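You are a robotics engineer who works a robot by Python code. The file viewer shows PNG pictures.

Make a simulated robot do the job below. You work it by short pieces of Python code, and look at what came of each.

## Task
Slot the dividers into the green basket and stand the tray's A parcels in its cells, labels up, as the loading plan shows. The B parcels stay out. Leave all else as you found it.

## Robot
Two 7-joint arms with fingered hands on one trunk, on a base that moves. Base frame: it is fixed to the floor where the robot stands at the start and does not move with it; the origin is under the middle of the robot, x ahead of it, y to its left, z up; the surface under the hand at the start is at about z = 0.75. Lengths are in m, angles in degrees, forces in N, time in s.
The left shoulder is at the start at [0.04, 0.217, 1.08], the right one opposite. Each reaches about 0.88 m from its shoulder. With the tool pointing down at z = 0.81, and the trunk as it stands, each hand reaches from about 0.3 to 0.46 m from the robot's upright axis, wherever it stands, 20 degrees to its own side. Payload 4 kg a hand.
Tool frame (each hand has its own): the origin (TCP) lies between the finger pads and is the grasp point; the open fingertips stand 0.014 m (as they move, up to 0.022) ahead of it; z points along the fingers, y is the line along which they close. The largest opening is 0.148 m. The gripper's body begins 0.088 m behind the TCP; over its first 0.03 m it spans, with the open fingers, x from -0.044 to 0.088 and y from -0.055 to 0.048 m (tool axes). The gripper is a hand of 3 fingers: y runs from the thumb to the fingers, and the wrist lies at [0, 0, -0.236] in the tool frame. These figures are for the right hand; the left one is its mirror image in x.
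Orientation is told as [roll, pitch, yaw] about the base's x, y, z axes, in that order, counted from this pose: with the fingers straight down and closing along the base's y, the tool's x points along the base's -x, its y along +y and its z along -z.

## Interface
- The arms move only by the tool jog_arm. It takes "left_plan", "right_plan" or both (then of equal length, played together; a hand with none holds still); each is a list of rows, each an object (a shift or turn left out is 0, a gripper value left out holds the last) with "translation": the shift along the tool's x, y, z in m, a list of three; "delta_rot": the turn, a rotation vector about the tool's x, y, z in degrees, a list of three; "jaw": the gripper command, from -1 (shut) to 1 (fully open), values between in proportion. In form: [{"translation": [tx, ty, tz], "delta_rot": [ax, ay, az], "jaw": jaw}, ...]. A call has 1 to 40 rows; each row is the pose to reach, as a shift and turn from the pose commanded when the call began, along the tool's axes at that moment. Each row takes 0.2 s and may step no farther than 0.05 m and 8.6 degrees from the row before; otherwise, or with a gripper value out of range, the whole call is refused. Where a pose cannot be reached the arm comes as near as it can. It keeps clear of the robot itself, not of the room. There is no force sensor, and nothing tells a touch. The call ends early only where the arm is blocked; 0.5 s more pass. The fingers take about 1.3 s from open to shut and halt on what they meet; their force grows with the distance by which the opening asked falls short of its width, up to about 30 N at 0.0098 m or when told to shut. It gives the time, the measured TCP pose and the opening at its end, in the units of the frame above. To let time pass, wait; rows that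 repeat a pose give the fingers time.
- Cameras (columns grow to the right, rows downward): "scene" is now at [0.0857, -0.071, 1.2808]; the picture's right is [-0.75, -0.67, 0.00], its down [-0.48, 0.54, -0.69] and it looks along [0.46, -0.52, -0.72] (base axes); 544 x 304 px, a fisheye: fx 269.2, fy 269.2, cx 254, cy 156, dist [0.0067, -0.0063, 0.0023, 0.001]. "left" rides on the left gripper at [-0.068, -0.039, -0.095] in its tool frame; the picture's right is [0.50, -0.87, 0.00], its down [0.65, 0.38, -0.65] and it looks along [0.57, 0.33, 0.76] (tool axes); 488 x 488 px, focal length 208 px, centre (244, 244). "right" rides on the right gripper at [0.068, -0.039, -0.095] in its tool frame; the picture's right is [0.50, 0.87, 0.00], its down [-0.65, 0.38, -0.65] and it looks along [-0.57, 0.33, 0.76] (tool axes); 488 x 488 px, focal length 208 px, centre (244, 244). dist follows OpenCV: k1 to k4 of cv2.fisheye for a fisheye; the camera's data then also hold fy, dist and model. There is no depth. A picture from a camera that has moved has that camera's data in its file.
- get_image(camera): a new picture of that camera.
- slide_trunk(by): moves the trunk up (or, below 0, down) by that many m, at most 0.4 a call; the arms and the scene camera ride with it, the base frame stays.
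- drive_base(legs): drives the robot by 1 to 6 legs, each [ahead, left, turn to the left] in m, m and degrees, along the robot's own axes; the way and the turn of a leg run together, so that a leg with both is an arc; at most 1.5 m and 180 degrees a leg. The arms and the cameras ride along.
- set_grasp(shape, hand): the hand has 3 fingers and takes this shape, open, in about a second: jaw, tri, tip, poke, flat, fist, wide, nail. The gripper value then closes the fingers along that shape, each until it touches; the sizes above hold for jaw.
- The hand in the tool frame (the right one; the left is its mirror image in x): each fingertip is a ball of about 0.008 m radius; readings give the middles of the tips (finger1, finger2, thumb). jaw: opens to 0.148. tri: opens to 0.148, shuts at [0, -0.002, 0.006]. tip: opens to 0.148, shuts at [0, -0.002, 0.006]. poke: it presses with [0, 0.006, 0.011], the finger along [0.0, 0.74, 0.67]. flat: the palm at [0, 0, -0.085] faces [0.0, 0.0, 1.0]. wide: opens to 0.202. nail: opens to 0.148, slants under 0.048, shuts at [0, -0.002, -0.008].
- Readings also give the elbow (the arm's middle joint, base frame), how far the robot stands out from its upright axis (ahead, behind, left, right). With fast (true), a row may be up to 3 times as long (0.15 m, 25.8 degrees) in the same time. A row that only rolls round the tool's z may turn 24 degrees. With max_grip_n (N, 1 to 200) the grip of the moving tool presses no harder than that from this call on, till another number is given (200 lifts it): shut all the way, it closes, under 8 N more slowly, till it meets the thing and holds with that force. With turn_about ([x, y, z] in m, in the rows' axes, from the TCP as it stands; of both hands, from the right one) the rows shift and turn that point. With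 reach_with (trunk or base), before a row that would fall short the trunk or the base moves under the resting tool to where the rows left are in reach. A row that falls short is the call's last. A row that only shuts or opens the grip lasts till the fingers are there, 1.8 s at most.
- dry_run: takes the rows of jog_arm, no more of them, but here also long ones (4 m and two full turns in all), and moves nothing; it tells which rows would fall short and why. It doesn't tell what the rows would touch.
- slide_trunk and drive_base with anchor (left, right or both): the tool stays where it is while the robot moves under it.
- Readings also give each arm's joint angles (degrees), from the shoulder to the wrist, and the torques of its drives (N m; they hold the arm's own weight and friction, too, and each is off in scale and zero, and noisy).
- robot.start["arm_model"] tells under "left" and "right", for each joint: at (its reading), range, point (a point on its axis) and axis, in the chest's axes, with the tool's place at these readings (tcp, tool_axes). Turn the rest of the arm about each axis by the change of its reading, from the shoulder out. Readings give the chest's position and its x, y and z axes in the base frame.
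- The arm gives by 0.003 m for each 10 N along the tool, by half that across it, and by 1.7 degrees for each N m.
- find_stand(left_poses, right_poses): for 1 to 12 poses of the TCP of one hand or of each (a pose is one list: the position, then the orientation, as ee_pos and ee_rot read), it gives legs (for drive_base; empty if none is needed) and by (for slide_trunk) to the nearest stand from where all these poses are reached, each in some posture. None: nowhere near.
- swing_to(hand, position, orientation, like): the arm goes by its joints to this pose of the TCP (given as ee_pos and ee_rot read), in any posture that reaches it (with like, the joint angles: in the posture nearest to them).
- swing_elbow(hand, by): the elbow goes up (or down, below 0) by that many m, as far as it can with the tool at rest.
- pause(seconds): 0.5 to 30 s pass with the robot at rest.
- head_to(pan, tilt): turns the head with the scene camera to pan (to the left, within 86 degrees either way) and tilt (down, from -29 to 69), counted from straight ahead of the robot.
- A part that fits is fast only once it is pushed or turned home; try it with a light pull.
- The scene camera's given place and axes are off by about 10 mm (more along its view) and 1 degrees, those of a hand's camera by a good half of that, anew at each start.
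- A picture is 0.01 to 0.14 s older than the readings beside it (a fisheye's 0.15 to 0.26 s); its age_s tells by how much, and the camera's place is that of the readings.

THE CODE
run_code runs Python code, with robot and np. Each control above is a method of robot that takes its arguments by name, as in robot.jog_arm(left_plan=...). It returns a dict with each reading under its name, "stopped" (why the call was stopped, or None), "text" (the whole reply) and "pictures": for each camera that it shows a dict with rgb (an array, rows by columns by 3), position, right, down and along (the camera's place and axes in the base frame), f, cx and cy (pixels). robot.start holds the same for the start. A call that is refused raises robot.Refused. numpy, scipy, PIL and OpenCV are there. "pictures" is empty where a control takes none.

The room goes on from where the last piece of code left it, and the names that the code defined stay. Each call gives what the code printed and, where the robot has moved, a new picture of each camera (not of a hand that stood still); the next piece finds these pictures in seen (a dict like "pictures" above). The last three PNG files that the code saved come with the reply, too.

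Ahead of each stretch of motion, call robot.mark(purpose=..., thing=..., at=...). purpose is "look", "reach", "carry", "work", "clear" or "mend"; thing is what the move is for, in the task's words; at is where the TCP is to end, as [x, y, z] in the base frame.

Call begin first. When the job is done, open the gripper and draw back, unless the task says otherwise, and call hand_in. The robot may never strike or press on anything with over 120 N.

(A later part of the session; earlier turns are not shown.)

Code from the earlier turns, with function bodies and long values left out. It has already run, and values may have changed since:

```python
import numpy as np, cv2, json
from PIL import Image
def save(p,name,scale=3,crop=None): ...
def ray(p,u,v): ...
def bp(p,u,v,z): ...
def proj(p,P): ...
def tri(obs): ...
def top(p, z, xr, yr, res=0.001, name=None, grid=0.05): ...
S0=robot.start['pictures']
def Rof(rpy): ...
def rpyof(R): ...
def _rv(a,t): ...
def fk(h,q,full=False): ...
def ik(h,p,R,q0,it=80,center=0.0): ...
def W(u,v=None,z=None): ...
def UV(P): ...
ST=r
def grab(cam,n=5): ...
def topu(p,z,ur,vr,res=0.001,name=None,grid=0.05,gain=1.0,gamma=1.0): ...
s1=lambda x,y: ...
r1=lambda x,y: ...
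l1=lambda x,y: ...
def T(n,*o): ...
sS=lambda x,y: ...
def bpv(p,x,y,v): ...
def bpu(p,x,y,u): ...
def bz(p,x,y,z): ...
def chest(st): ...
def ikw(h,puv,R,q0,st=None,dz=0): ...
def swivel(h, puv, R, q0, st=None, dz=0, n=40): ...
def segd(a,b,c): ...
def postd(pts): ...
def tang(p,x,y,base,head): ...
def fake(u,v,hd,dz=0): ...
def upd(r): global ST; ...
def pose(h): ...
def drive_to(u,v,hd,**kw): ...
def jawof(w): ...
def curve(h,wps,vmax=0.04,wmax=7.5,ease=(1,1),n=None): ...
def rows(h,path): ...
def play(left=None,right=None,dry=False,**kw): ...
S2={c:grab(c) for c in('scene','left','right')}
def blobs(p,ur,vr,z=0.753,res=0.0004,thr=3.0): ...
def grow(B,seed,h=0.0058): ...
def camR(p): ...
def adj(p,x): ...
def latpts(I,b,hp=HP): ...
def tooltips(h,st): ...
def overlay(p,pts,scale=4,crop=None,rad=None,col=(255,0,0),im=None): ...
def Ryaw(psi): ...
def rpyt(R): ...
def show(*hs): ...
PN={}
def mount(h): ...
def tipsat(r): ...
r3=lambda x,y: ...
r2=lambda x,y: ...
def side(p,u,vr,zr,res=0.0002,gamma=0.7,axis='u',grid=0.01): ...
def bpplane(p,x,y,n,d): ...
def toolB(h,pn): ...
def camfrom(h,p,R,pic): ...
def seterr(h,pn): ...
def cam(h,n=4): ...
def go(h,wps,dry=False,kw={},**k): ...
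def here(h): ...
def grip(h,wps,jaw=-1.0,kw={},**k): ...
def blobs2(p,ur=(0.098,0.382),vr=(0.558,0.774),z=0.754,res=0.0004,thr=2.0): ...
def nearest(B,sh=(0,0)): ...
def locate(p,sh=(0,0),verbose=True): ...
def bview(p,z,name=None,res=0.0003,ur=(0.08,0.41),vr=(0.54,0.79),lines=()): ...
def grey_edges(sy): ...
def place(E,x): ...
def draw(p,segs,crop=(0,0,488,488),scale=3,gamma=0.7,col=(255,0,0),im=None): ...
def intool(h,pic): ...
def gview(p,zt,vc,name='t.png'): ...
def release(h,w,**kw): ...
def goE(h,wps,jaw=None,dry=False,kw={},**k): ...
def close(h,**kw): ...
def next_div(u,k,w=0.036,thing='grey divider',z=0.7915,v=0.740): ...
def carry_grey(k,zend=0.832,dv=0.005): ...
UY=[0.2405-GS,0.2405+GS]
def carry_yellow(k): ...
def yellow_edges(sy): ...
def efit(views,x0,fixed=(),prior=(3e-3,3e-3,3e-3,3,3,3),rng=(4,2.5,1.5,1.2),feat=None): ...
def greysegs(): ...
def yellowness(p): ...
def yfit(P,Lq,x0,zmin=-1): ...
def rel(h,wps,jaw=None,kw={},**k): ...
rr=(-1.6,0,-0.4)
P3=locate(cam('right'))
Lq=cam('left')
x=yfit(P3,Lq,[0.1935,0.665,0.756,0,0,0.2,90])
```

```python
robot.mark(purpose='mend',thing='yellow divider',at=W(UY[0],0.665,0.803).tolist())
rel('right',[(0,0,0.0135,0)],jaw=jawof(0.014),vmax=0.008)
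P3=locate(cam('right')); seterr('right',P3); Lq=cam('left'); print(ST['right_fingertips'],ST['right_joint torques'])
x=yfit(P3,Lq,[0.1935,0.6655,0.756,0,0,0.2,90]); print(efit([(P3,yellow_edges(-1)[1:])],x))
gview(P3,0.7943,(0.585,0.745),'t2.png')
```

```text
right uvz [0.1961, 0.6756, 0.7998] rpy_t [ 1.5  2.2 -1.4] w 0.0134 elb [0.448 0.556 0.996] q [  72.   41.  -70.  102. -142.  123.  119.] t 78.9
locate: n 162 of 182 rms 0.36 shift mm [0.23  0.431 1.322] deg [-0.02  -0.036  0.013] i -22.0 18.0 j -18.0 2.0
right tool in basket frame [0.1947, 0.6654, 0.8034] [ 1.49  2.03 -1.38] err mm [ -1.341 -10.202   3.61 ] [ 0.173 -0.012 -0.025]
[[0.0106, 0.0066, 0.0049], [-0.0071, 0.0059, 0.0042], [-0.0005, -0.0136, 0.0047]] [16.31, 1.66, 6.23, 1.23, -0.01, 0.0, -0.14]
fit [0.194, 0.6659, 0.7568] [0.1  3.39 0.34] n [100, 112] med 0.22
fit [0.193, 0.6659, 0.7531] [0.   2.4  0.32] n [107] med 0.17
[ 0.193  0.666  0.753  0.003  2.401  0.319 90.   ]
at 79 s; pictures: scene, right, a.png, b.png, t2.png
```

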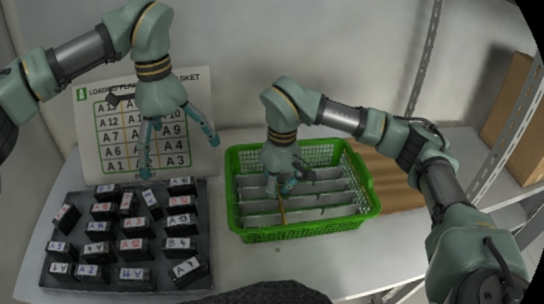

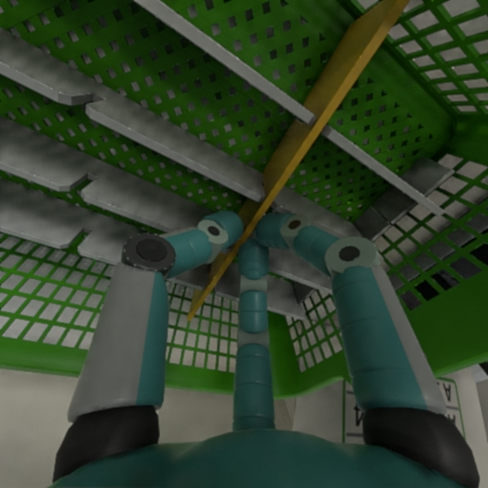

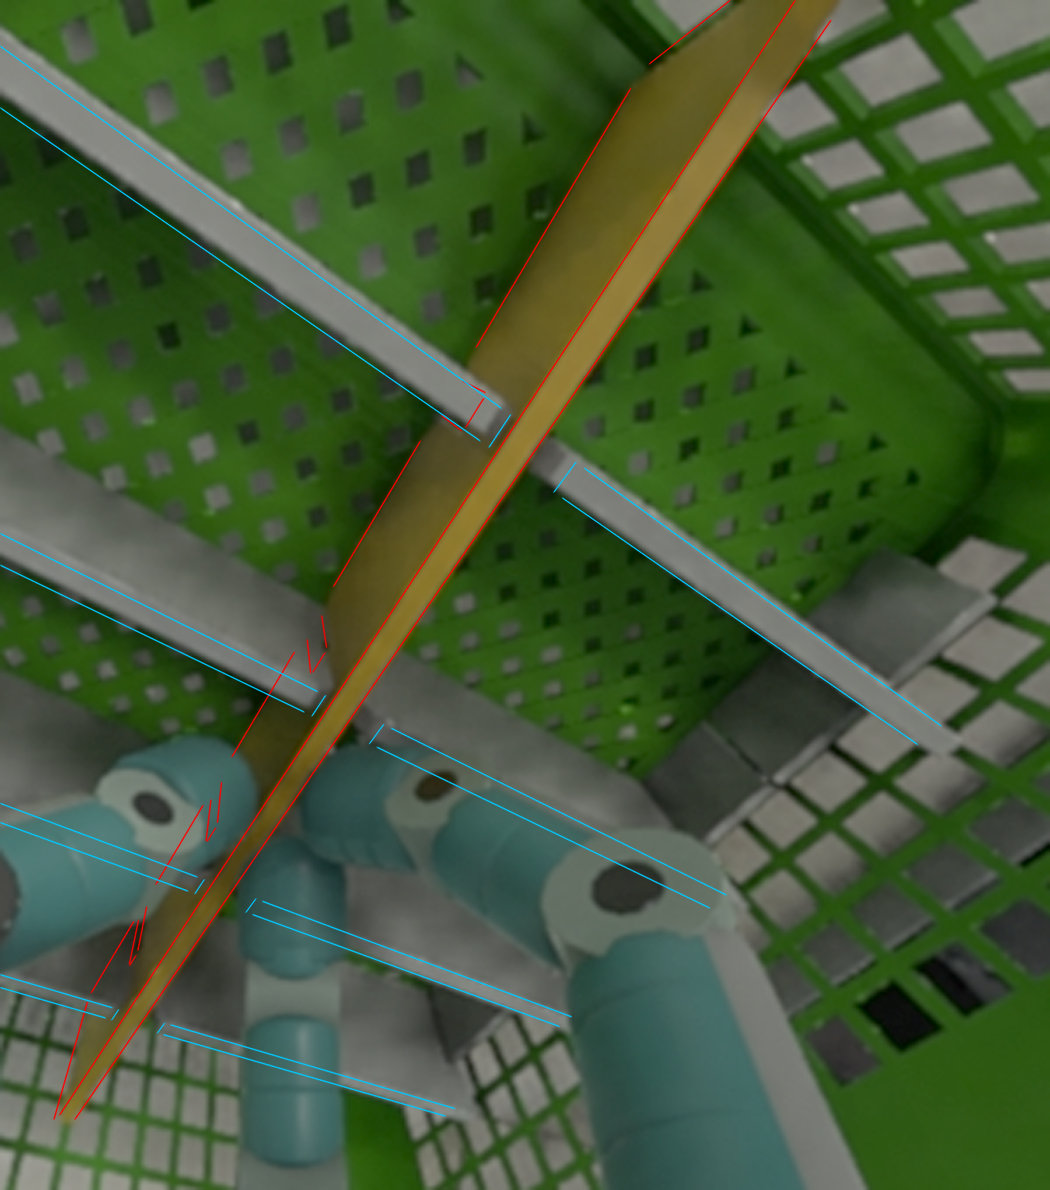

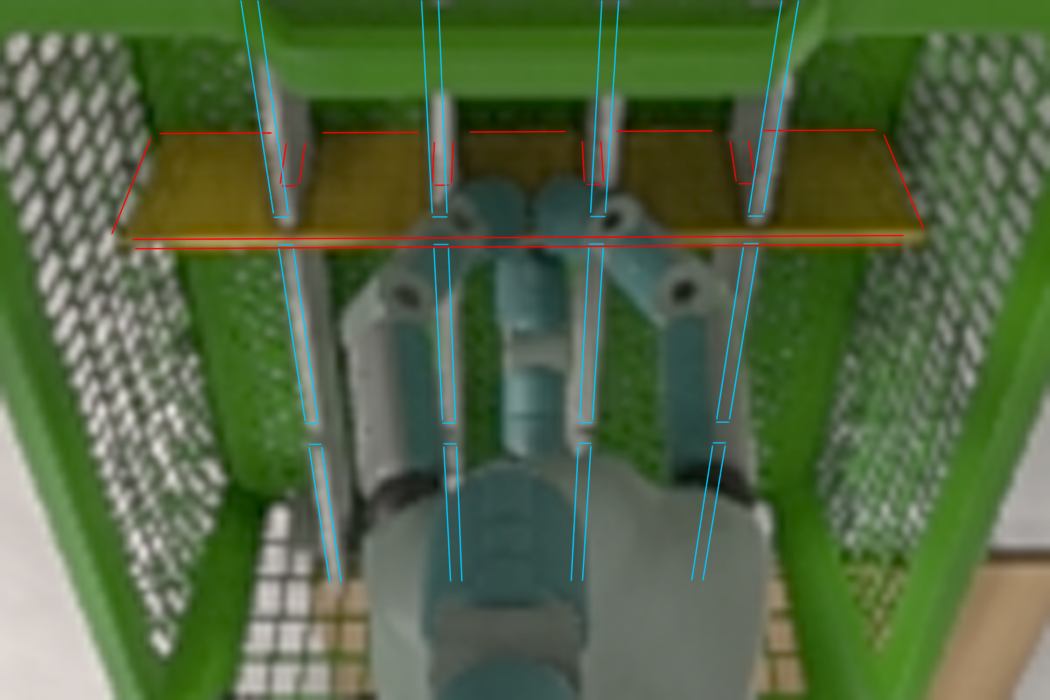

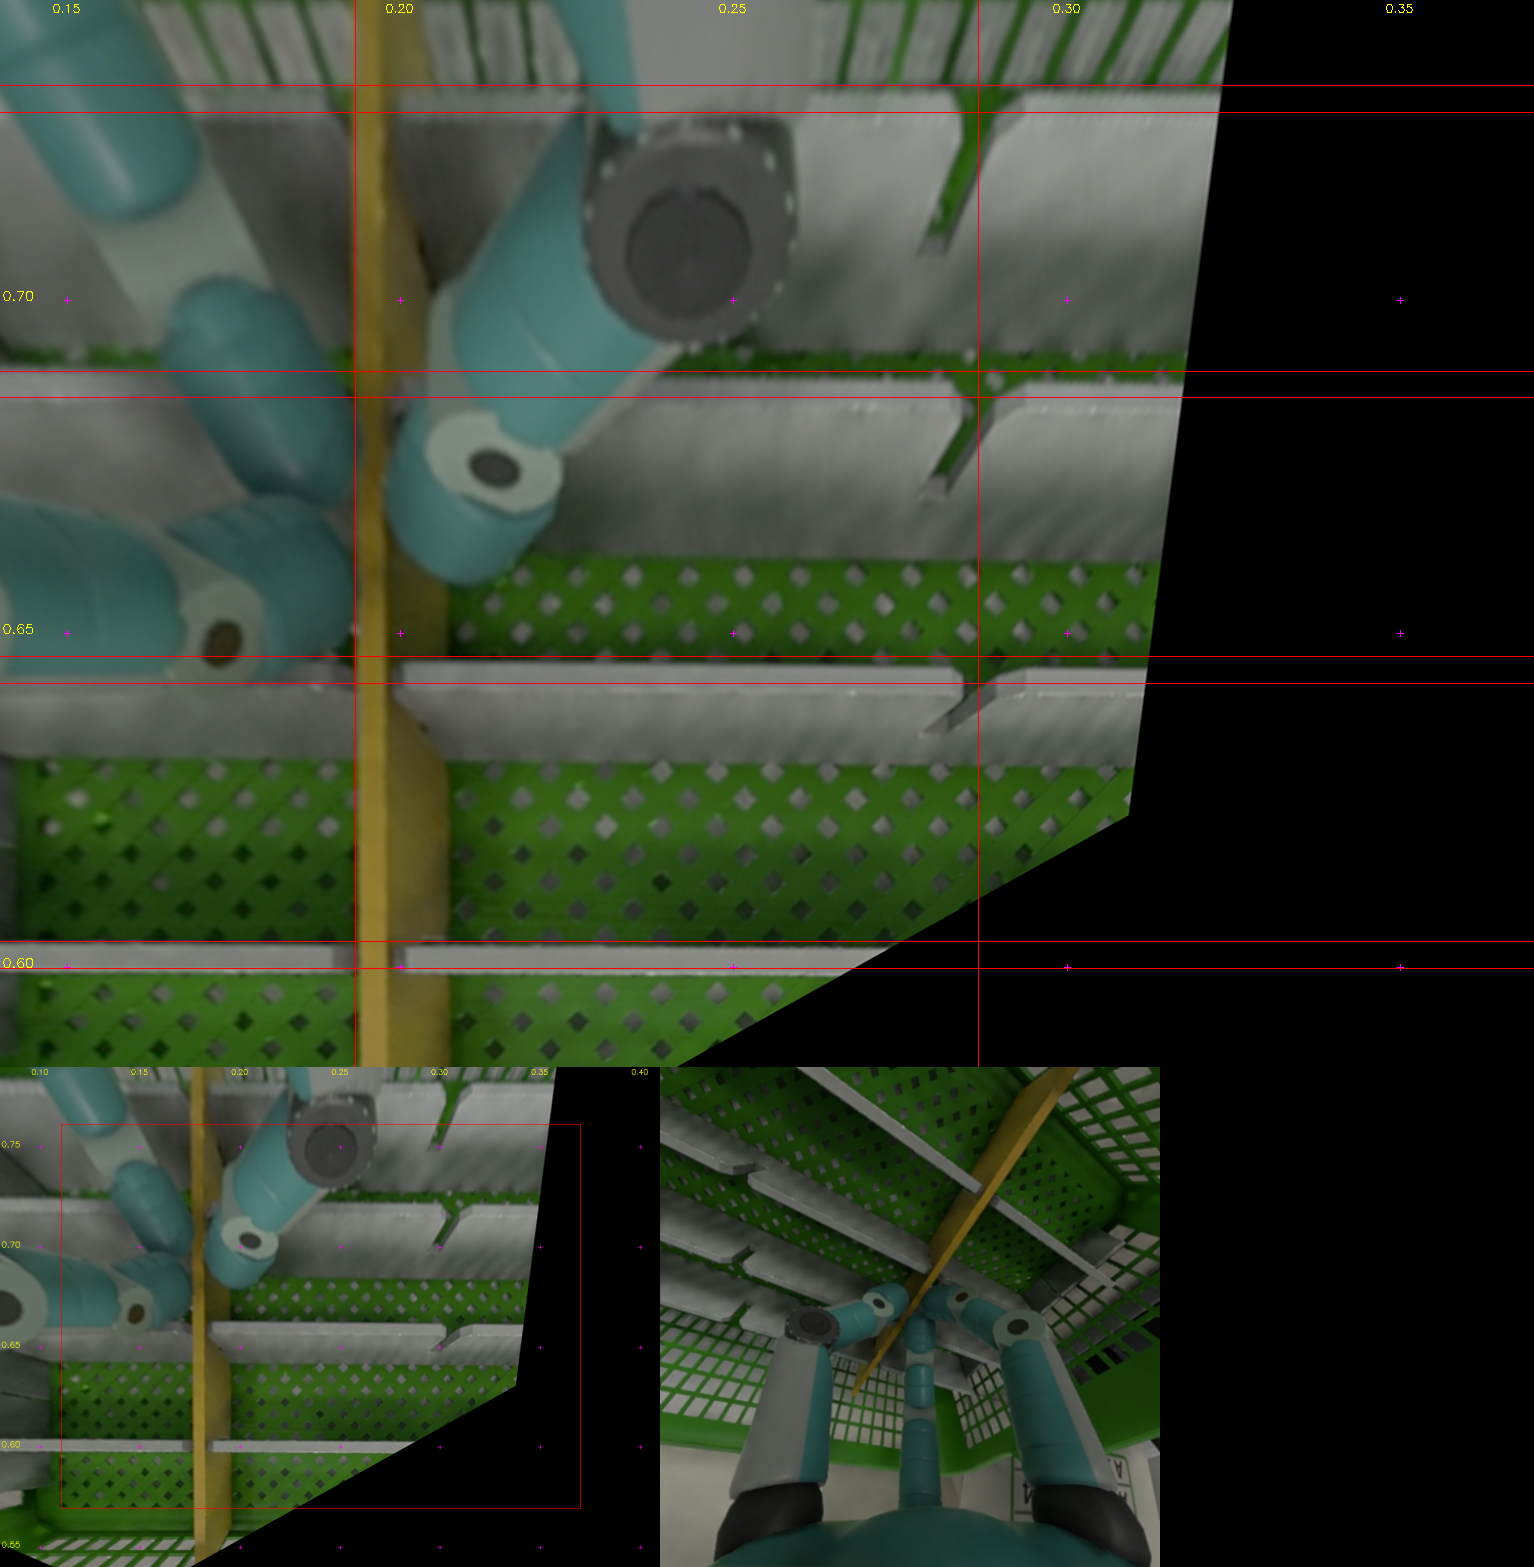

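```python
EB0=(np.array([-0.0013,-0.0098,0.0034]),np.eye(3)); ER=(np.array([-0.0052,-0.0045,0.003]),np.eye(3))
h0=here('right'); u,v=0.6275,0.7405
robot.mark(purpose='reach',thing='yellow divider',at=W(u,v,0.7975).tolist())
wp=[([h0[0],h0[1],0.835],0,jawof(0.022),EB0),([0.27,0.68,0.885],0,jawof(0.04),EB0),([0.45,0.725,0.89],0,None,ER),([u-0.03,v-0.001,0.855],0,None,ER),([u,v,0.822],0,None,ER),([u,v,0.7975],0,None,ER)]
goE('right',wp,vmax=0.04,ease=(1.5,2))
Y1=cam('right'); a=topu(Y1,0.7985,(0.57,0.69),(0.62,0.87),0.0002,None,0.01,gamma=0.8); print(here('right'))
Image.fromarray(a).save('t.png')
```

```text
right uvz [0.6338, 0.7456, 0.7916] rpy_t [ 0.2 -0.2  0.2] w 0.0392 elb [0.576 0.467 1.05 ] q [  77.   67.  -77.   49. -128.  105.   51.] t 83.5
[0.629 0.741 0.795]
at 84 s; pictures: scene, right, t.png
```

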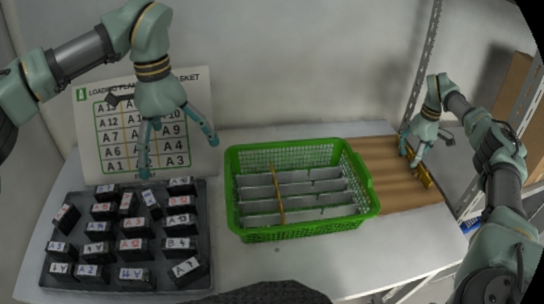

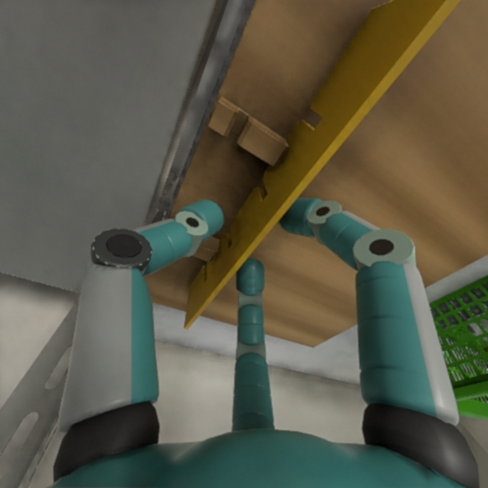

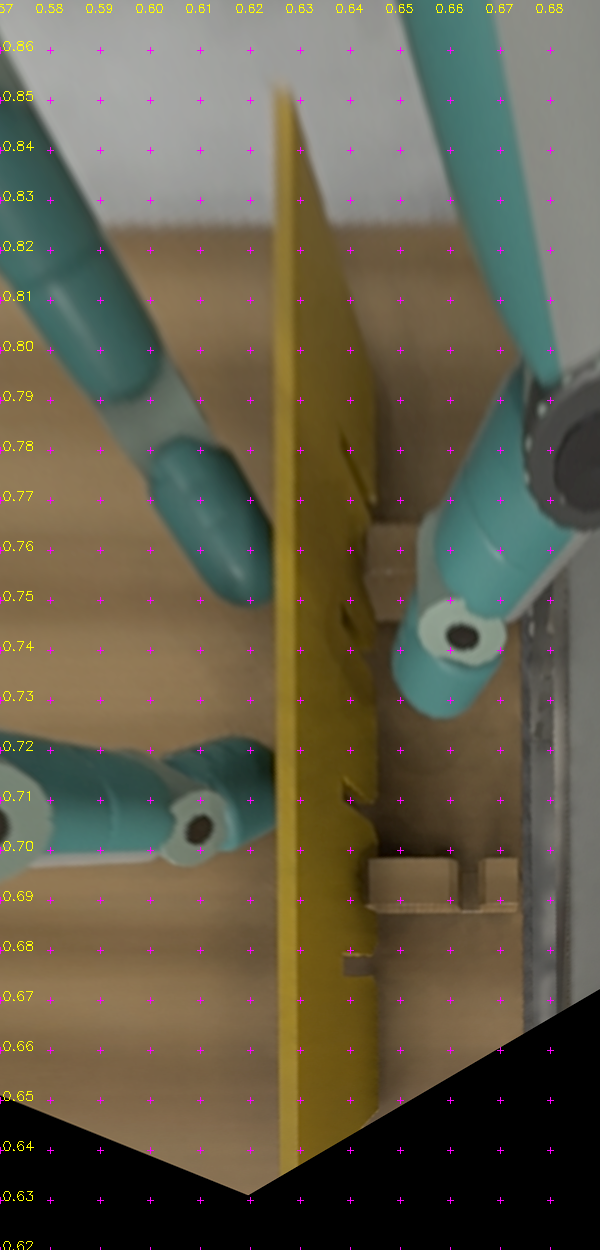

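```python
close('right'); print(ST['right_fingertips'])
def carry_yellow(k):
    h0=here('right'); u=UY[k]
    robot.mark(purpose='carry',thing='yellow divider',at=W(u,0.666,0.802).tolist())
    wp=[([h0[0],h0[1],0.83],0,None,ER),([h0[0]-0.05,h0[1],0.885],0,None,ER),([0.46,0.715,0.91],0,None,ER),([u+0.025,0.669,0.898],0,None,EB0),([u,0.666,0.868],0,None,EB0),([u,0.666,0.841],0,None,EB0)]
    goE('right',wp,vmax=0.04,ease=(2,2))
carry_yellow(1)
P1=locate(cam('right'),(0,0.002)); seterr('right',P1); Lq=cam('left'); h0=here('right')
x=efit([(P1,yellow_edges(-1)[1:])],[h0[0]+0.002,h0[1],h0[2]-0.036,0,-3,0.3,90],rng=(7,5,3,2,1.5,1.2))
a=draw(P1,place(yellow_edges(-1),x),(170,0,470,340),3.5); a=draw(P1,greysegs(),(170,0,470,340),3.5,col=(0,200,255),im=a); Image.fromarray(a).save('a.png')
b=draw(Lq,place(yellow_edges(1),x),(170,235,320,345),7); Image.fromarray(b).save('b.png')
gview(P1,0.7943,(0.585,0.745),'t2.png')
```

```text
right uvz [0.6337, 0.7454, 0.7913] rpy_t [ 0.2 -0.2  0.2] w 0.0034 elb [0.576 0.467 1.05 ] q [  77.   67.  -77.   49. -128.  105.   51.] t 85.3
[[0.0052, 0.0033, 0.0058], [-0.0053, 0.004, 0.0047], [0.0, -0.0114, 0.0061]]
right uvz [0.2858, 0.6779, 0.8402] rpy_t [0.2 0.1 0. ] w 0.0042 elb [0.519 0.523 1.035] q [  76.   54.  -70.  106. -139.  125.  109.] t 89.2
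locate: n 174 of 200 rms 0.22 shift mm [ 0.024  0.394 -0.661] deg [-0.242 -0.091  0.046] i -22.0 22.0 j -17.0 9.0
right tool in basket frame [0.2846, 0.668, 0.8426] [0.11 0.34 0.1 ] err mm [-1.181 -9.827  2.4  ] [-0.242 -0.091  0.046]
fit [0.286, 0.6692, 0.8086] [ 0.5  -2.12 -0.21] n [131] med 0.26
at 89 s; pictures: scene, right, a.png, b.png, t2.png
```

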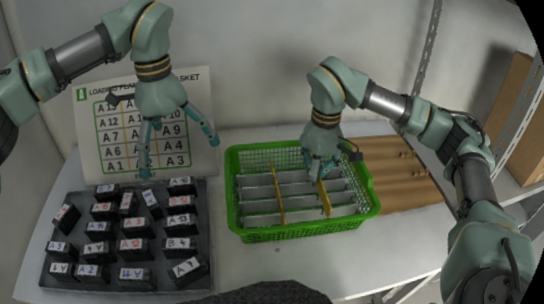

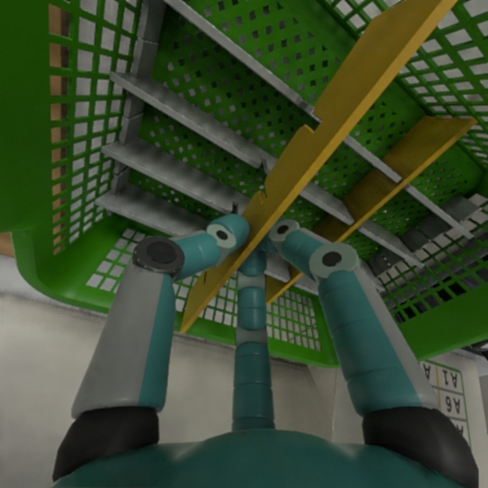

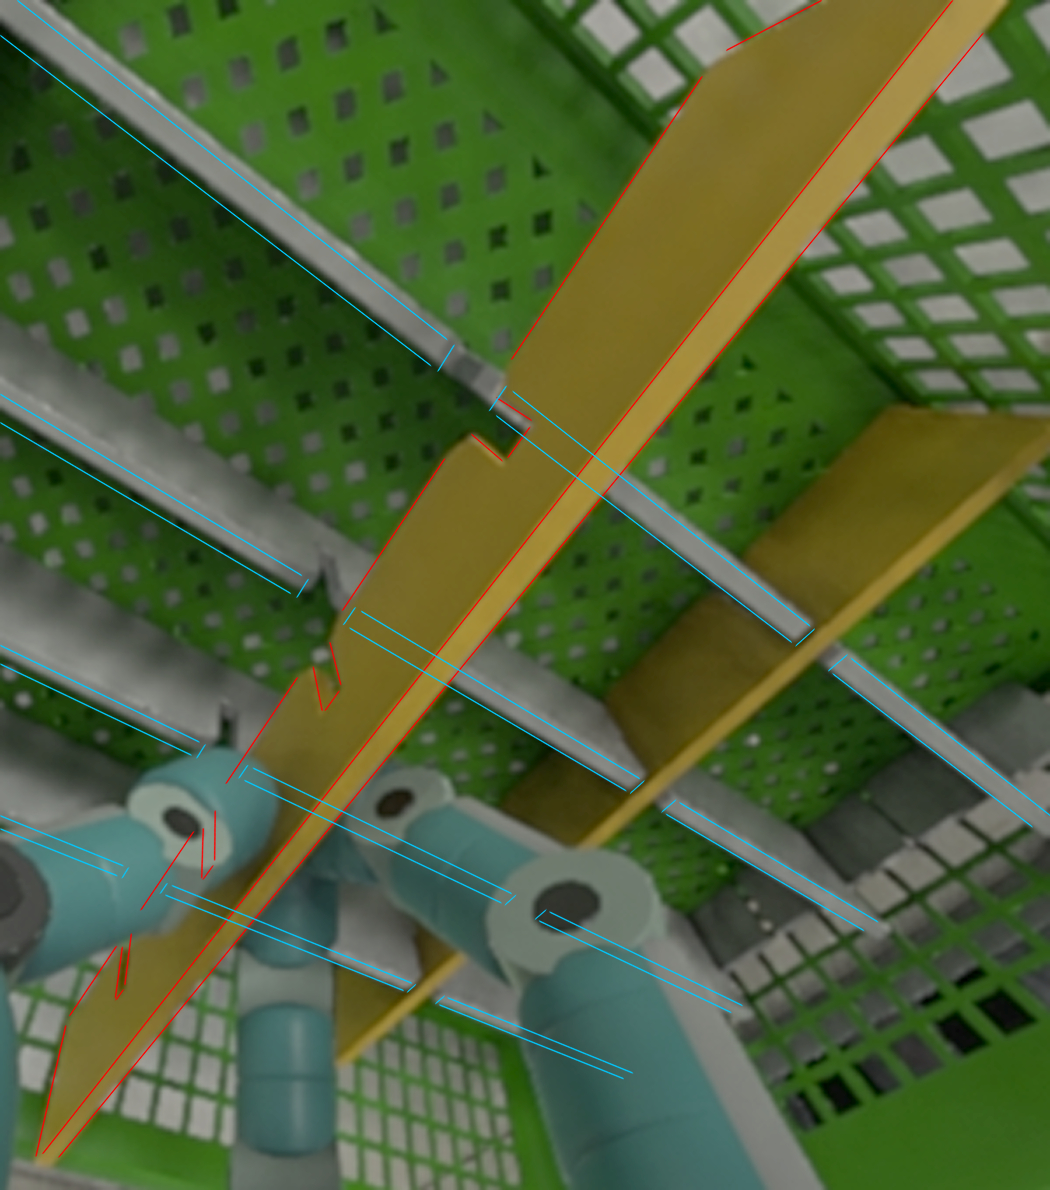

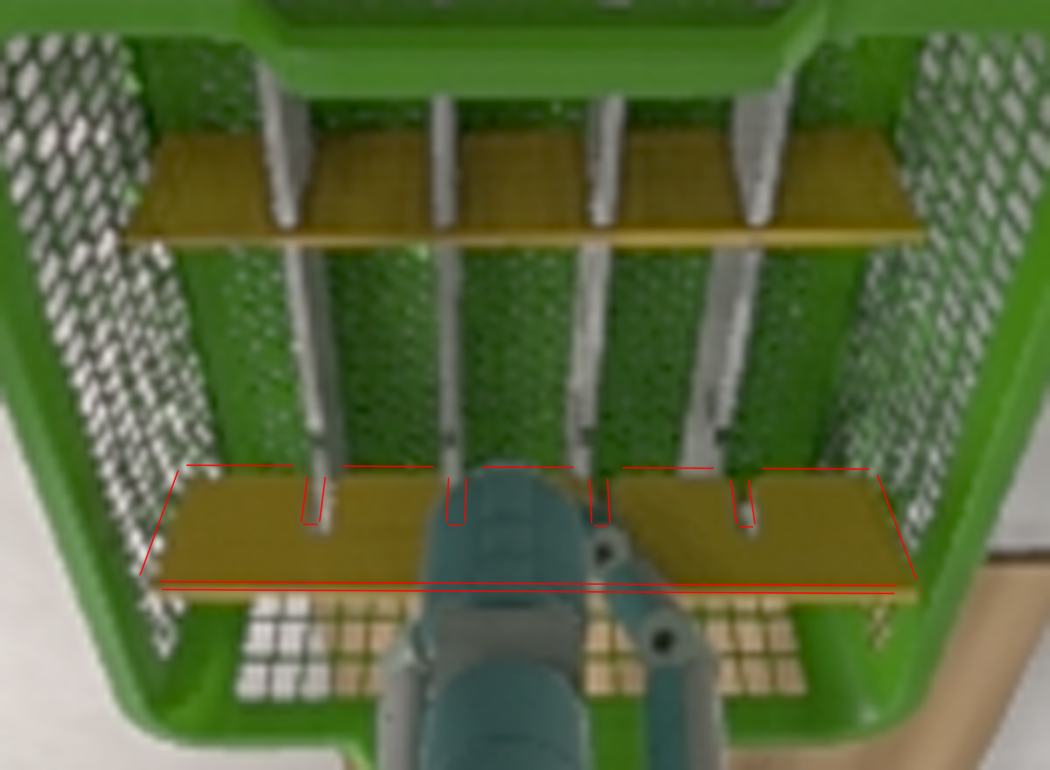

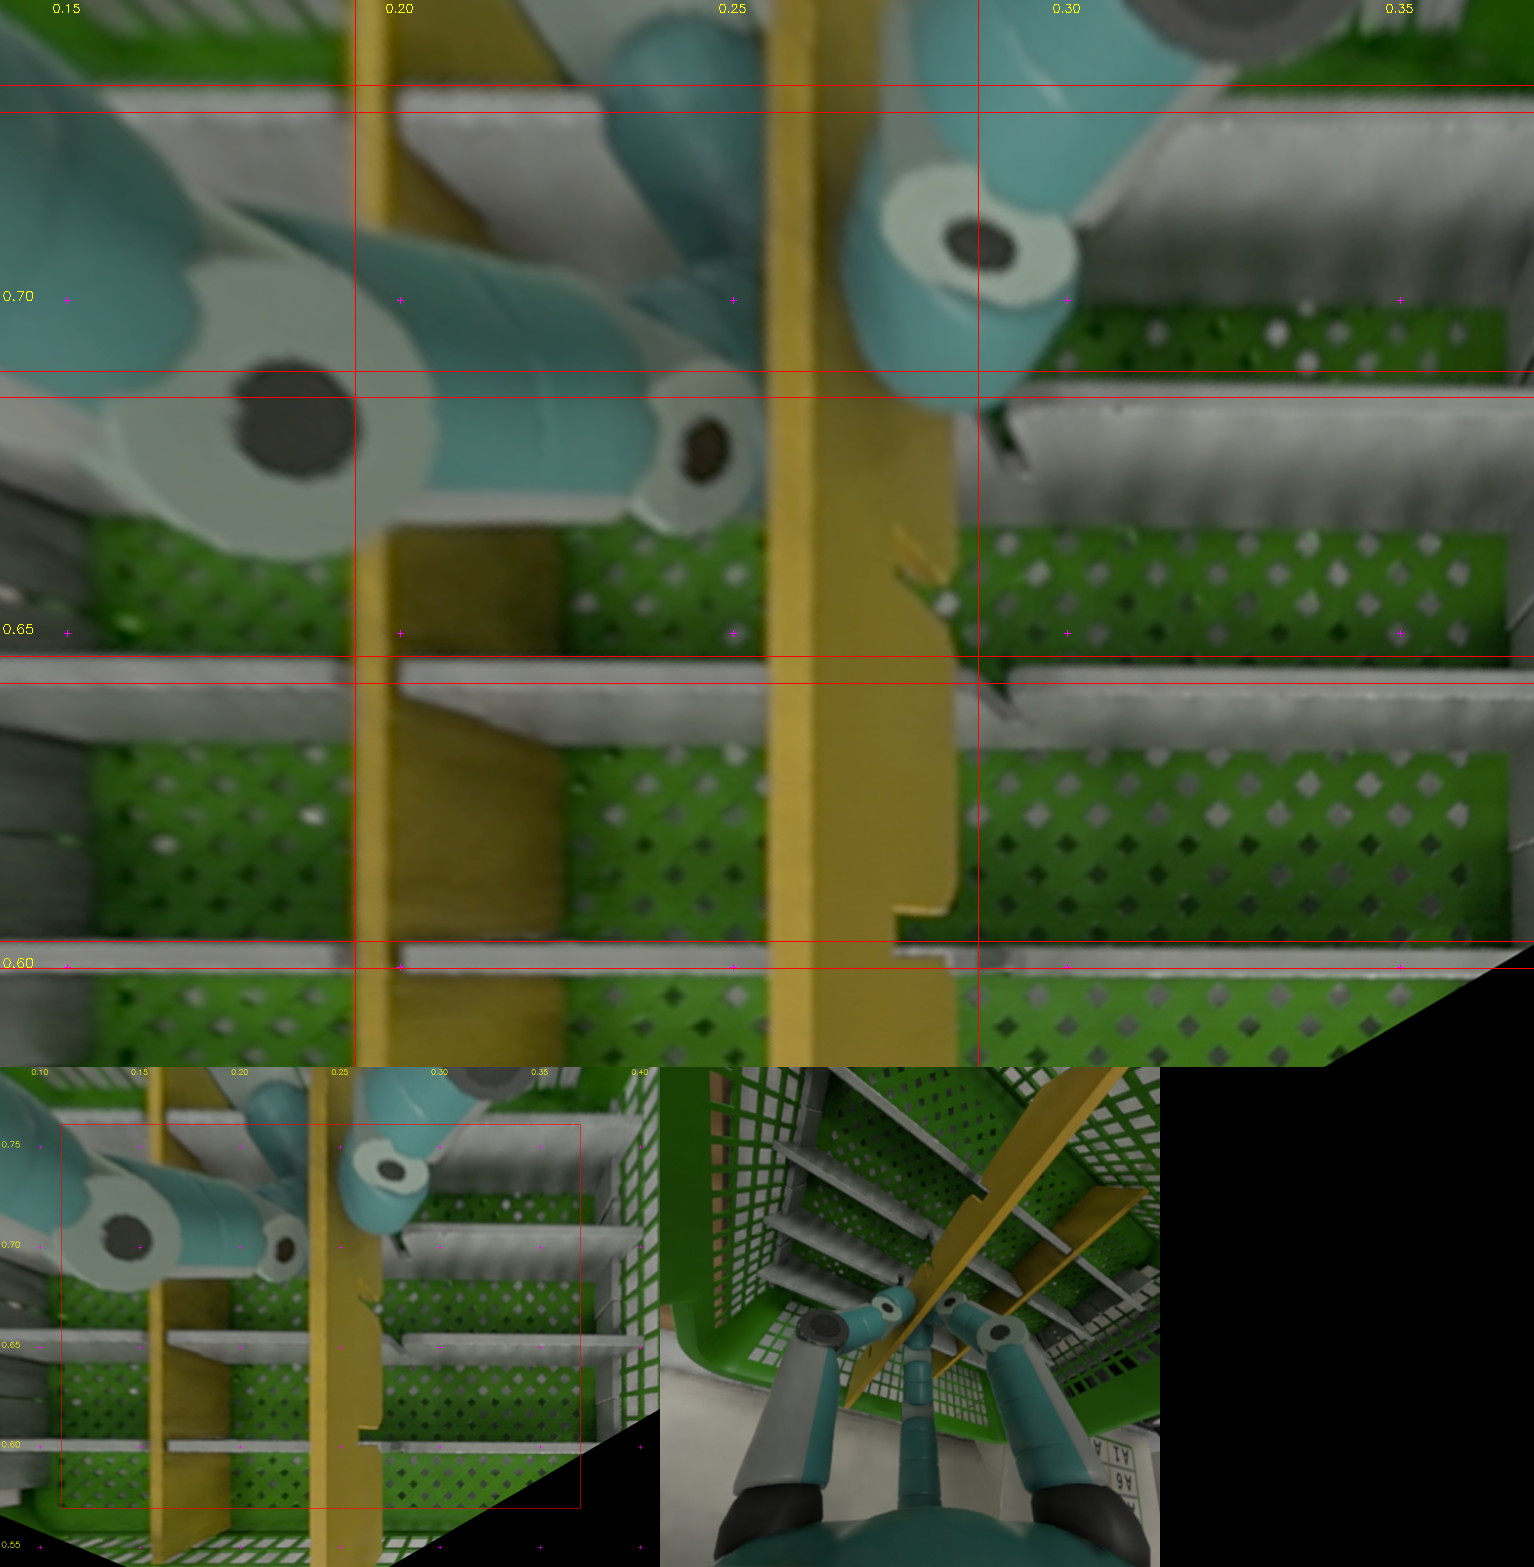

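```python
robot.mark(purpose='work',thing='yellow divider',at=W(UY[1],0.665,0.802).tolist())
rr=(-0.5,2.0,0.1)
rel('right',[(0.0026,-0.0038,-0.009,rr),(0.0026,-0.0038,-0.0405,rr)],vmax=0.006,wmax=1.2)
P3=locate(cam('right')); seterr('right',P3); print(ST['right_fingertips'],ST['right_joint torques'])
x=efit([(P3,yellow_edges(-1)[1:])],[0.2875,0.665,0.768,0,0,0,90],rng=(5,3,2,1.5,1.2))
a=draw(P3,place(yellow_edges(-1),x),(170,0,470,340),3.5); Image.fromarray(a).save('a.png')
```

```text
right uvz [0.2889, 0.673, 0.7987] rpy_t [1.9 0.6 0.1] w 0.0042 elb [0.524 0.511 1.006] q [  69.   55.  -68.  106. -139.  118.  111.] t 91.4
locate: n 130 of 153 rms 0.25 shift mm [-0.956  0.107  1.088] deg [ 0.075  0.042 -0.078] i -22.0 22.0 j -18.0 2.0
right tool in basket frame [0.2868, 0.6634, 0.8023] [1.85 0.77 0.12] err mm [-2.118 -9.539  3.605] [-0.167 -0.049 -0.032]
[[0.0033, 0.0028, 0.005], [-0.0053, 0.0039, 0.0046], [0.0001, -0.0097, 0.0056]] [13.89, 3.63, 6.88, 1.41, 0.02, 0.04, -0.06]
fit [0.287, 0.6643, 0.768] [-0.17 -0.39  0.17] n [119] med 0.27
at 91 s; pictures: scene, right, a.png
```

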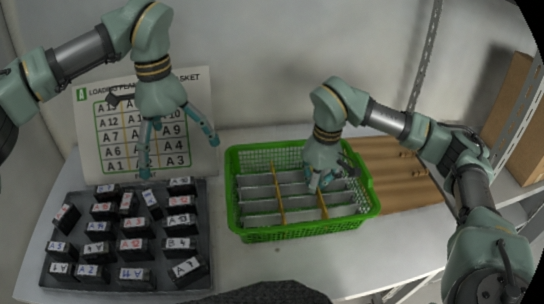

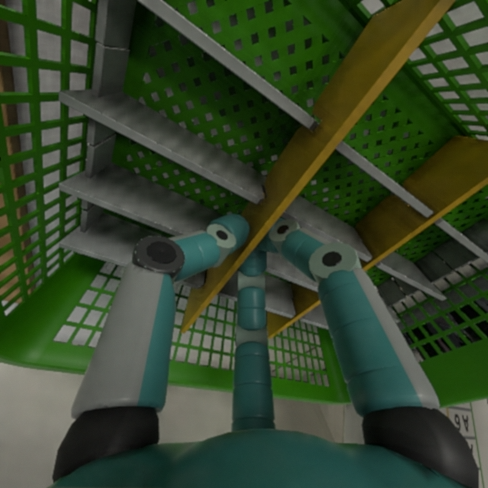

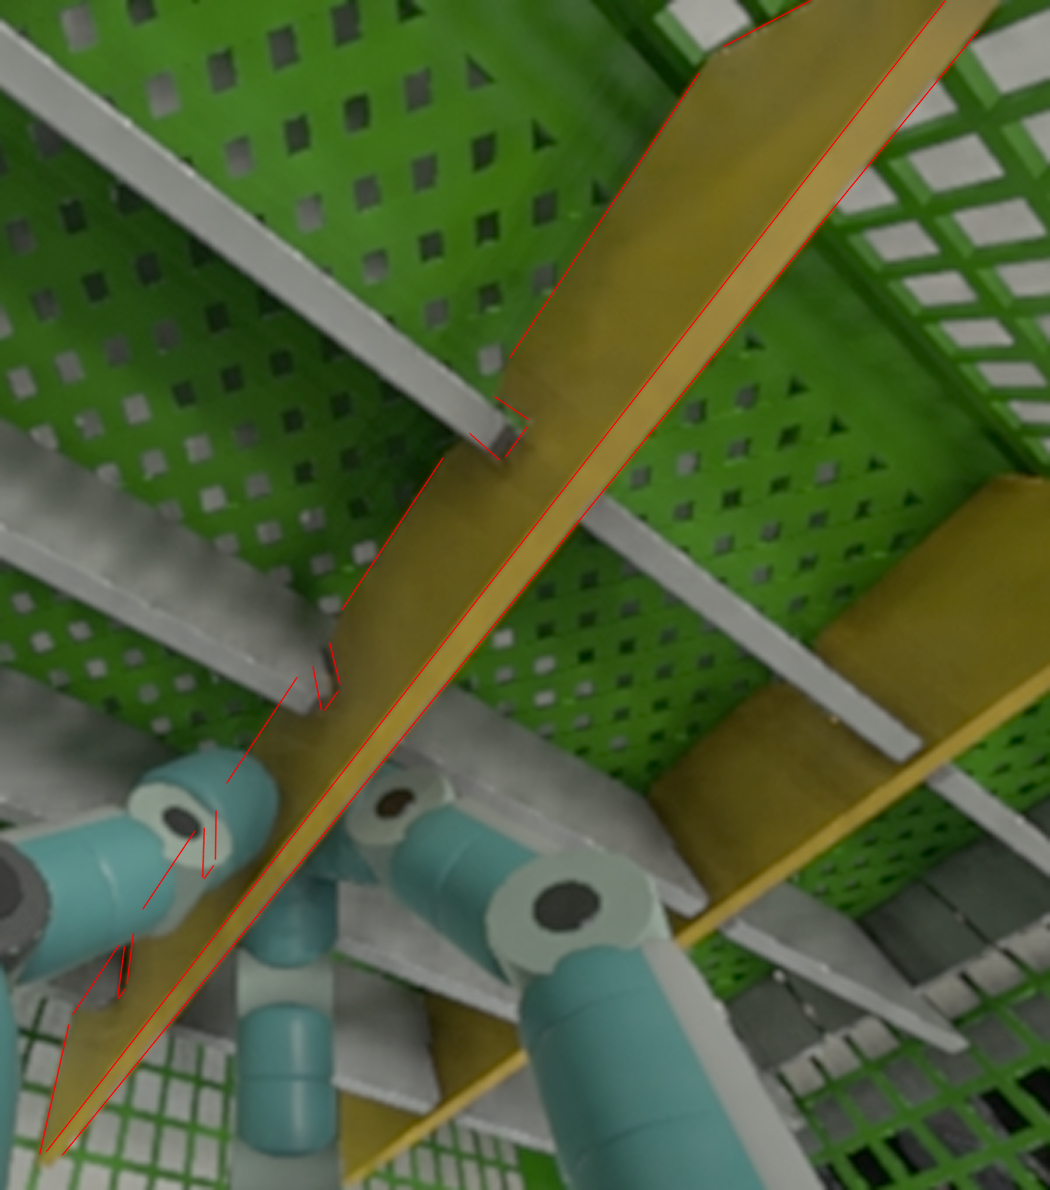

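```python
robot.mark(purpose='clear',thing='yellow divider',at=W(UY[1],0.665,0.803).tolist())
release('right',0.014)
P3=locate(cam('right')); seterr('right',P3); print(ST['right_fingertips'],ST['right_joint torques'])
x=efit([(P3,yellow_edges(-1)[1:])],[0.2875,0.665,0.754,0,0,0,90],rng=(5,3,2,1.5,1.2))
save(P3,'a.png',3); Lq=cam('left'); save(Lq,'b.png',7,(140,200,340,370))
```

```text
right uvz [0.2889, 0.6729, 0.799] rpy_t [2.1 0.6 0. ] w 0.0115 elb [0.524 0.511 1.006] q [  69.   55.  -68.  106. -139.  118.  111.] t 92.7
locate: n 132 of 155 rms 0.24 shift mm [-0.137 -0.129  0.166] deg [ 0.072 -0.143  0.11 ] i -22.0 22.0 j -18.0 2.0
right tool in basket frame [0.2868, 0.6632, 0.8027] [1.91 0.69 0.13] err mm [-2.15  -9.64   3.739] [-0.095 -0.192  0.077]
[[0.0082, 0.0053, 0.0052], [-0.0087, 0.0065, 0.0041], [-0.0006, -0.014, 0.0051]] [13.86, 3.89, 6.47, 1.2, 0.01, 0.06, -0.14]
fit [0.2869, 0.665, 0.7516] [-0.24 -1.22  0.36] n [100] med 0.23
at 93 s; pictures: scene, right, a.png, b.png
```

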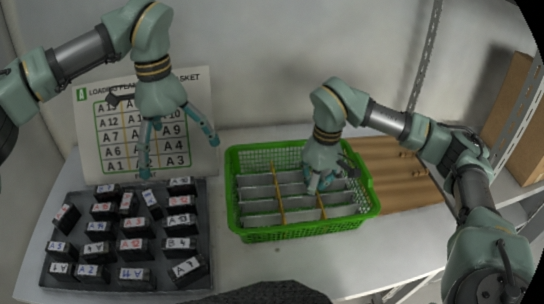

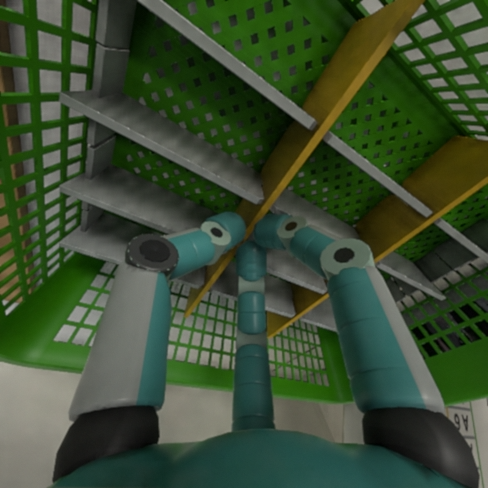

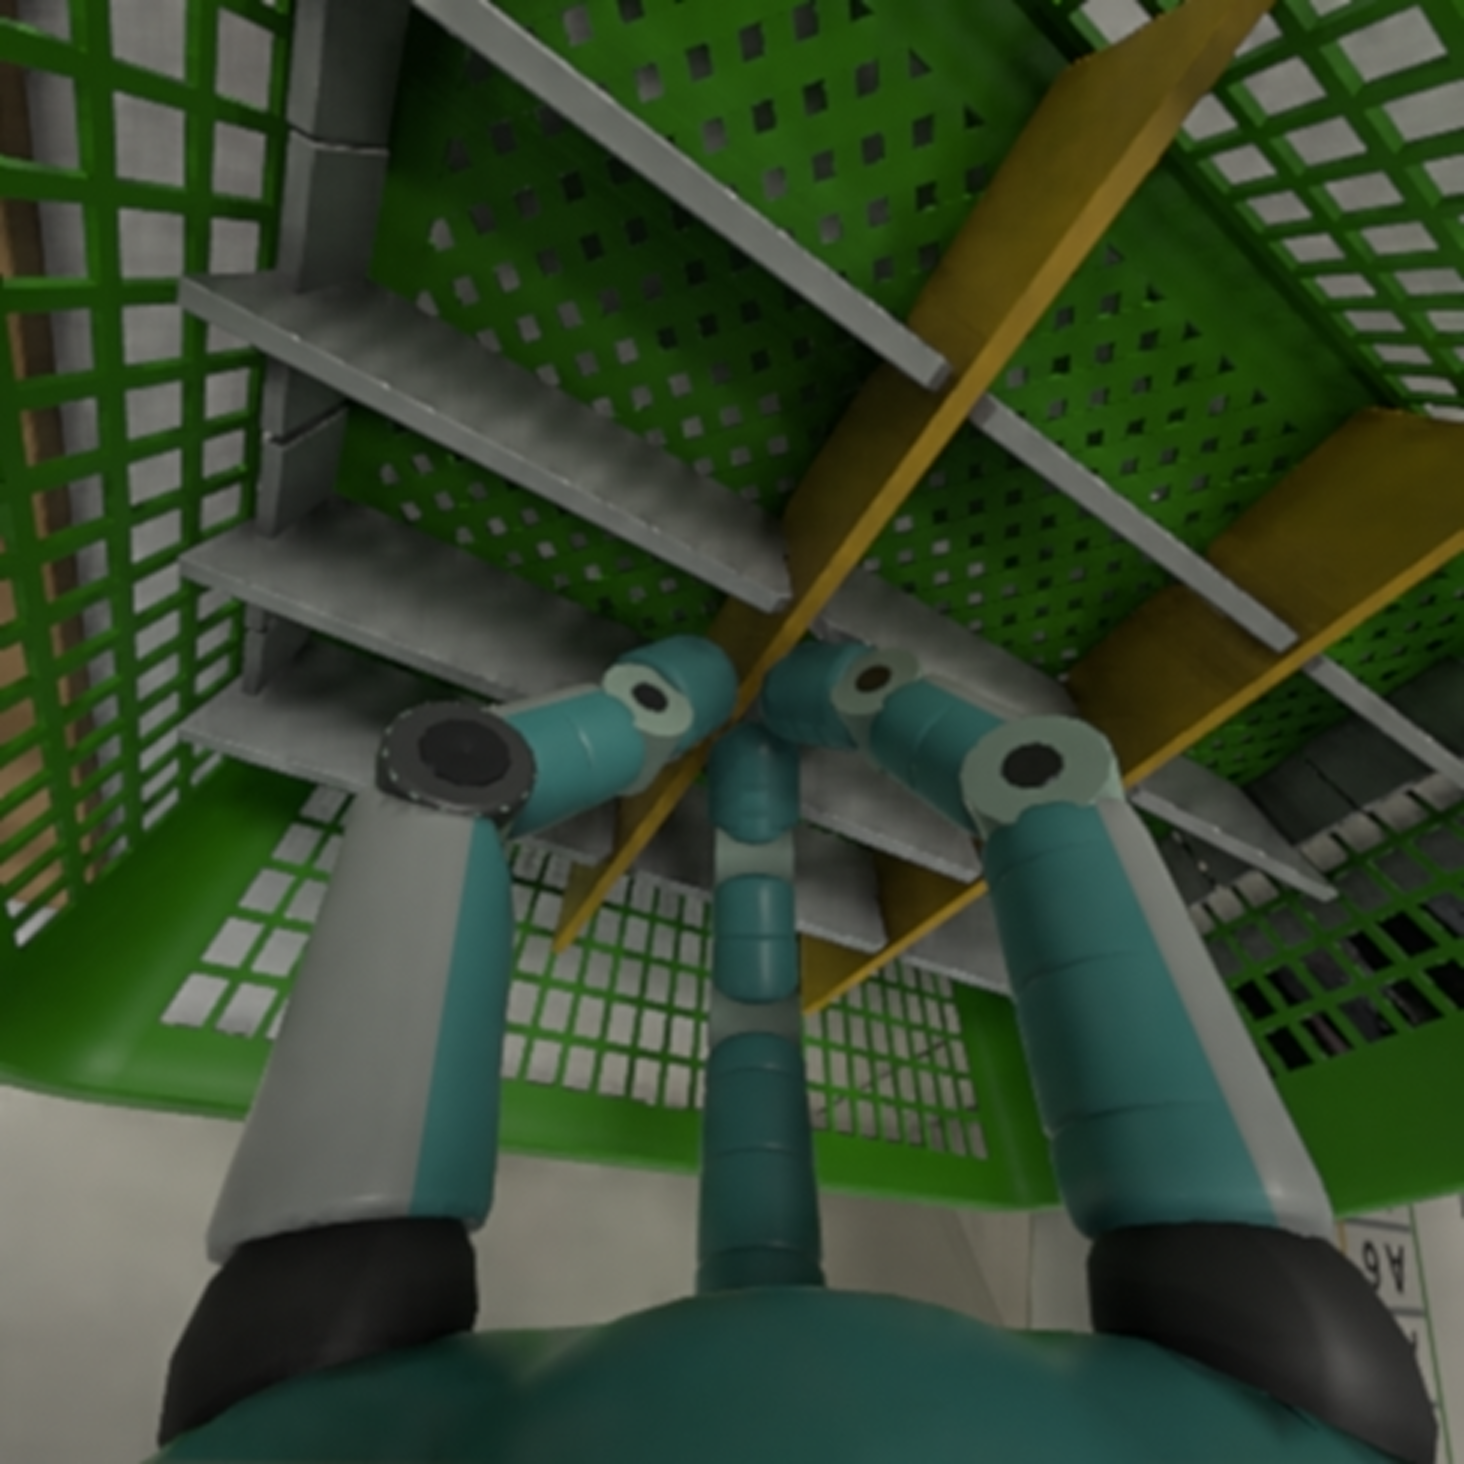

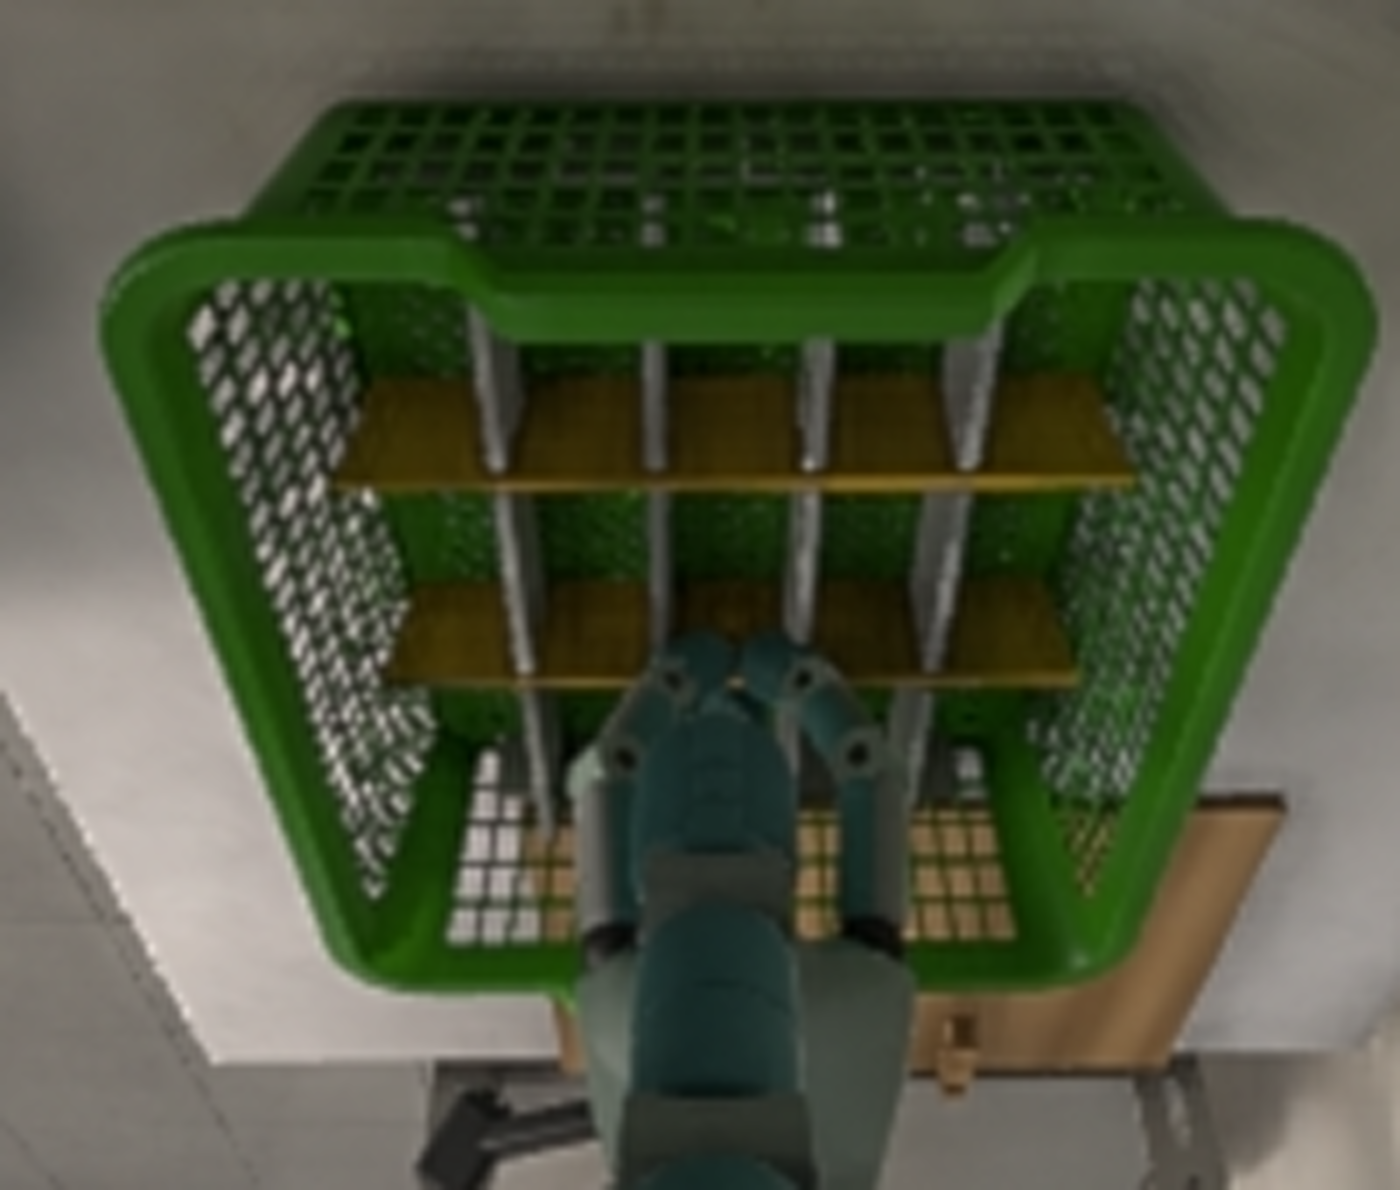

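```python
def nomcam(h,pic,e=(0,0,0.003)):
    # the given camera pose corrected by the fitted mount
    m=mount(h); R=camR(pic)@camR(m).T; p=np.array(pic['position'])-R@m['position']+W(np.array(e)); return camfrom(h,p,R,pic)
V0=nomcam('left',S0['left'],(0,0,0.002)); V2=PN['L2']; V3=PN['L3']
ur,vr=(-0.44,0.04),(0.42,0.78)
a=[topu(p,0.807,ur,vr,0.0006,None,0.05,gamma=0.65) for p in(V0,V2,V3,S2['scene'])]
Image.fromarray(np.vstack([np.hstack(a[:2]),np.hstack(a[2:])])).save('t.png')
save(S2['left'],'a.png',5,(0,40,270,320))
```

```text
at 93 s; pictures: t.png, a.png
```

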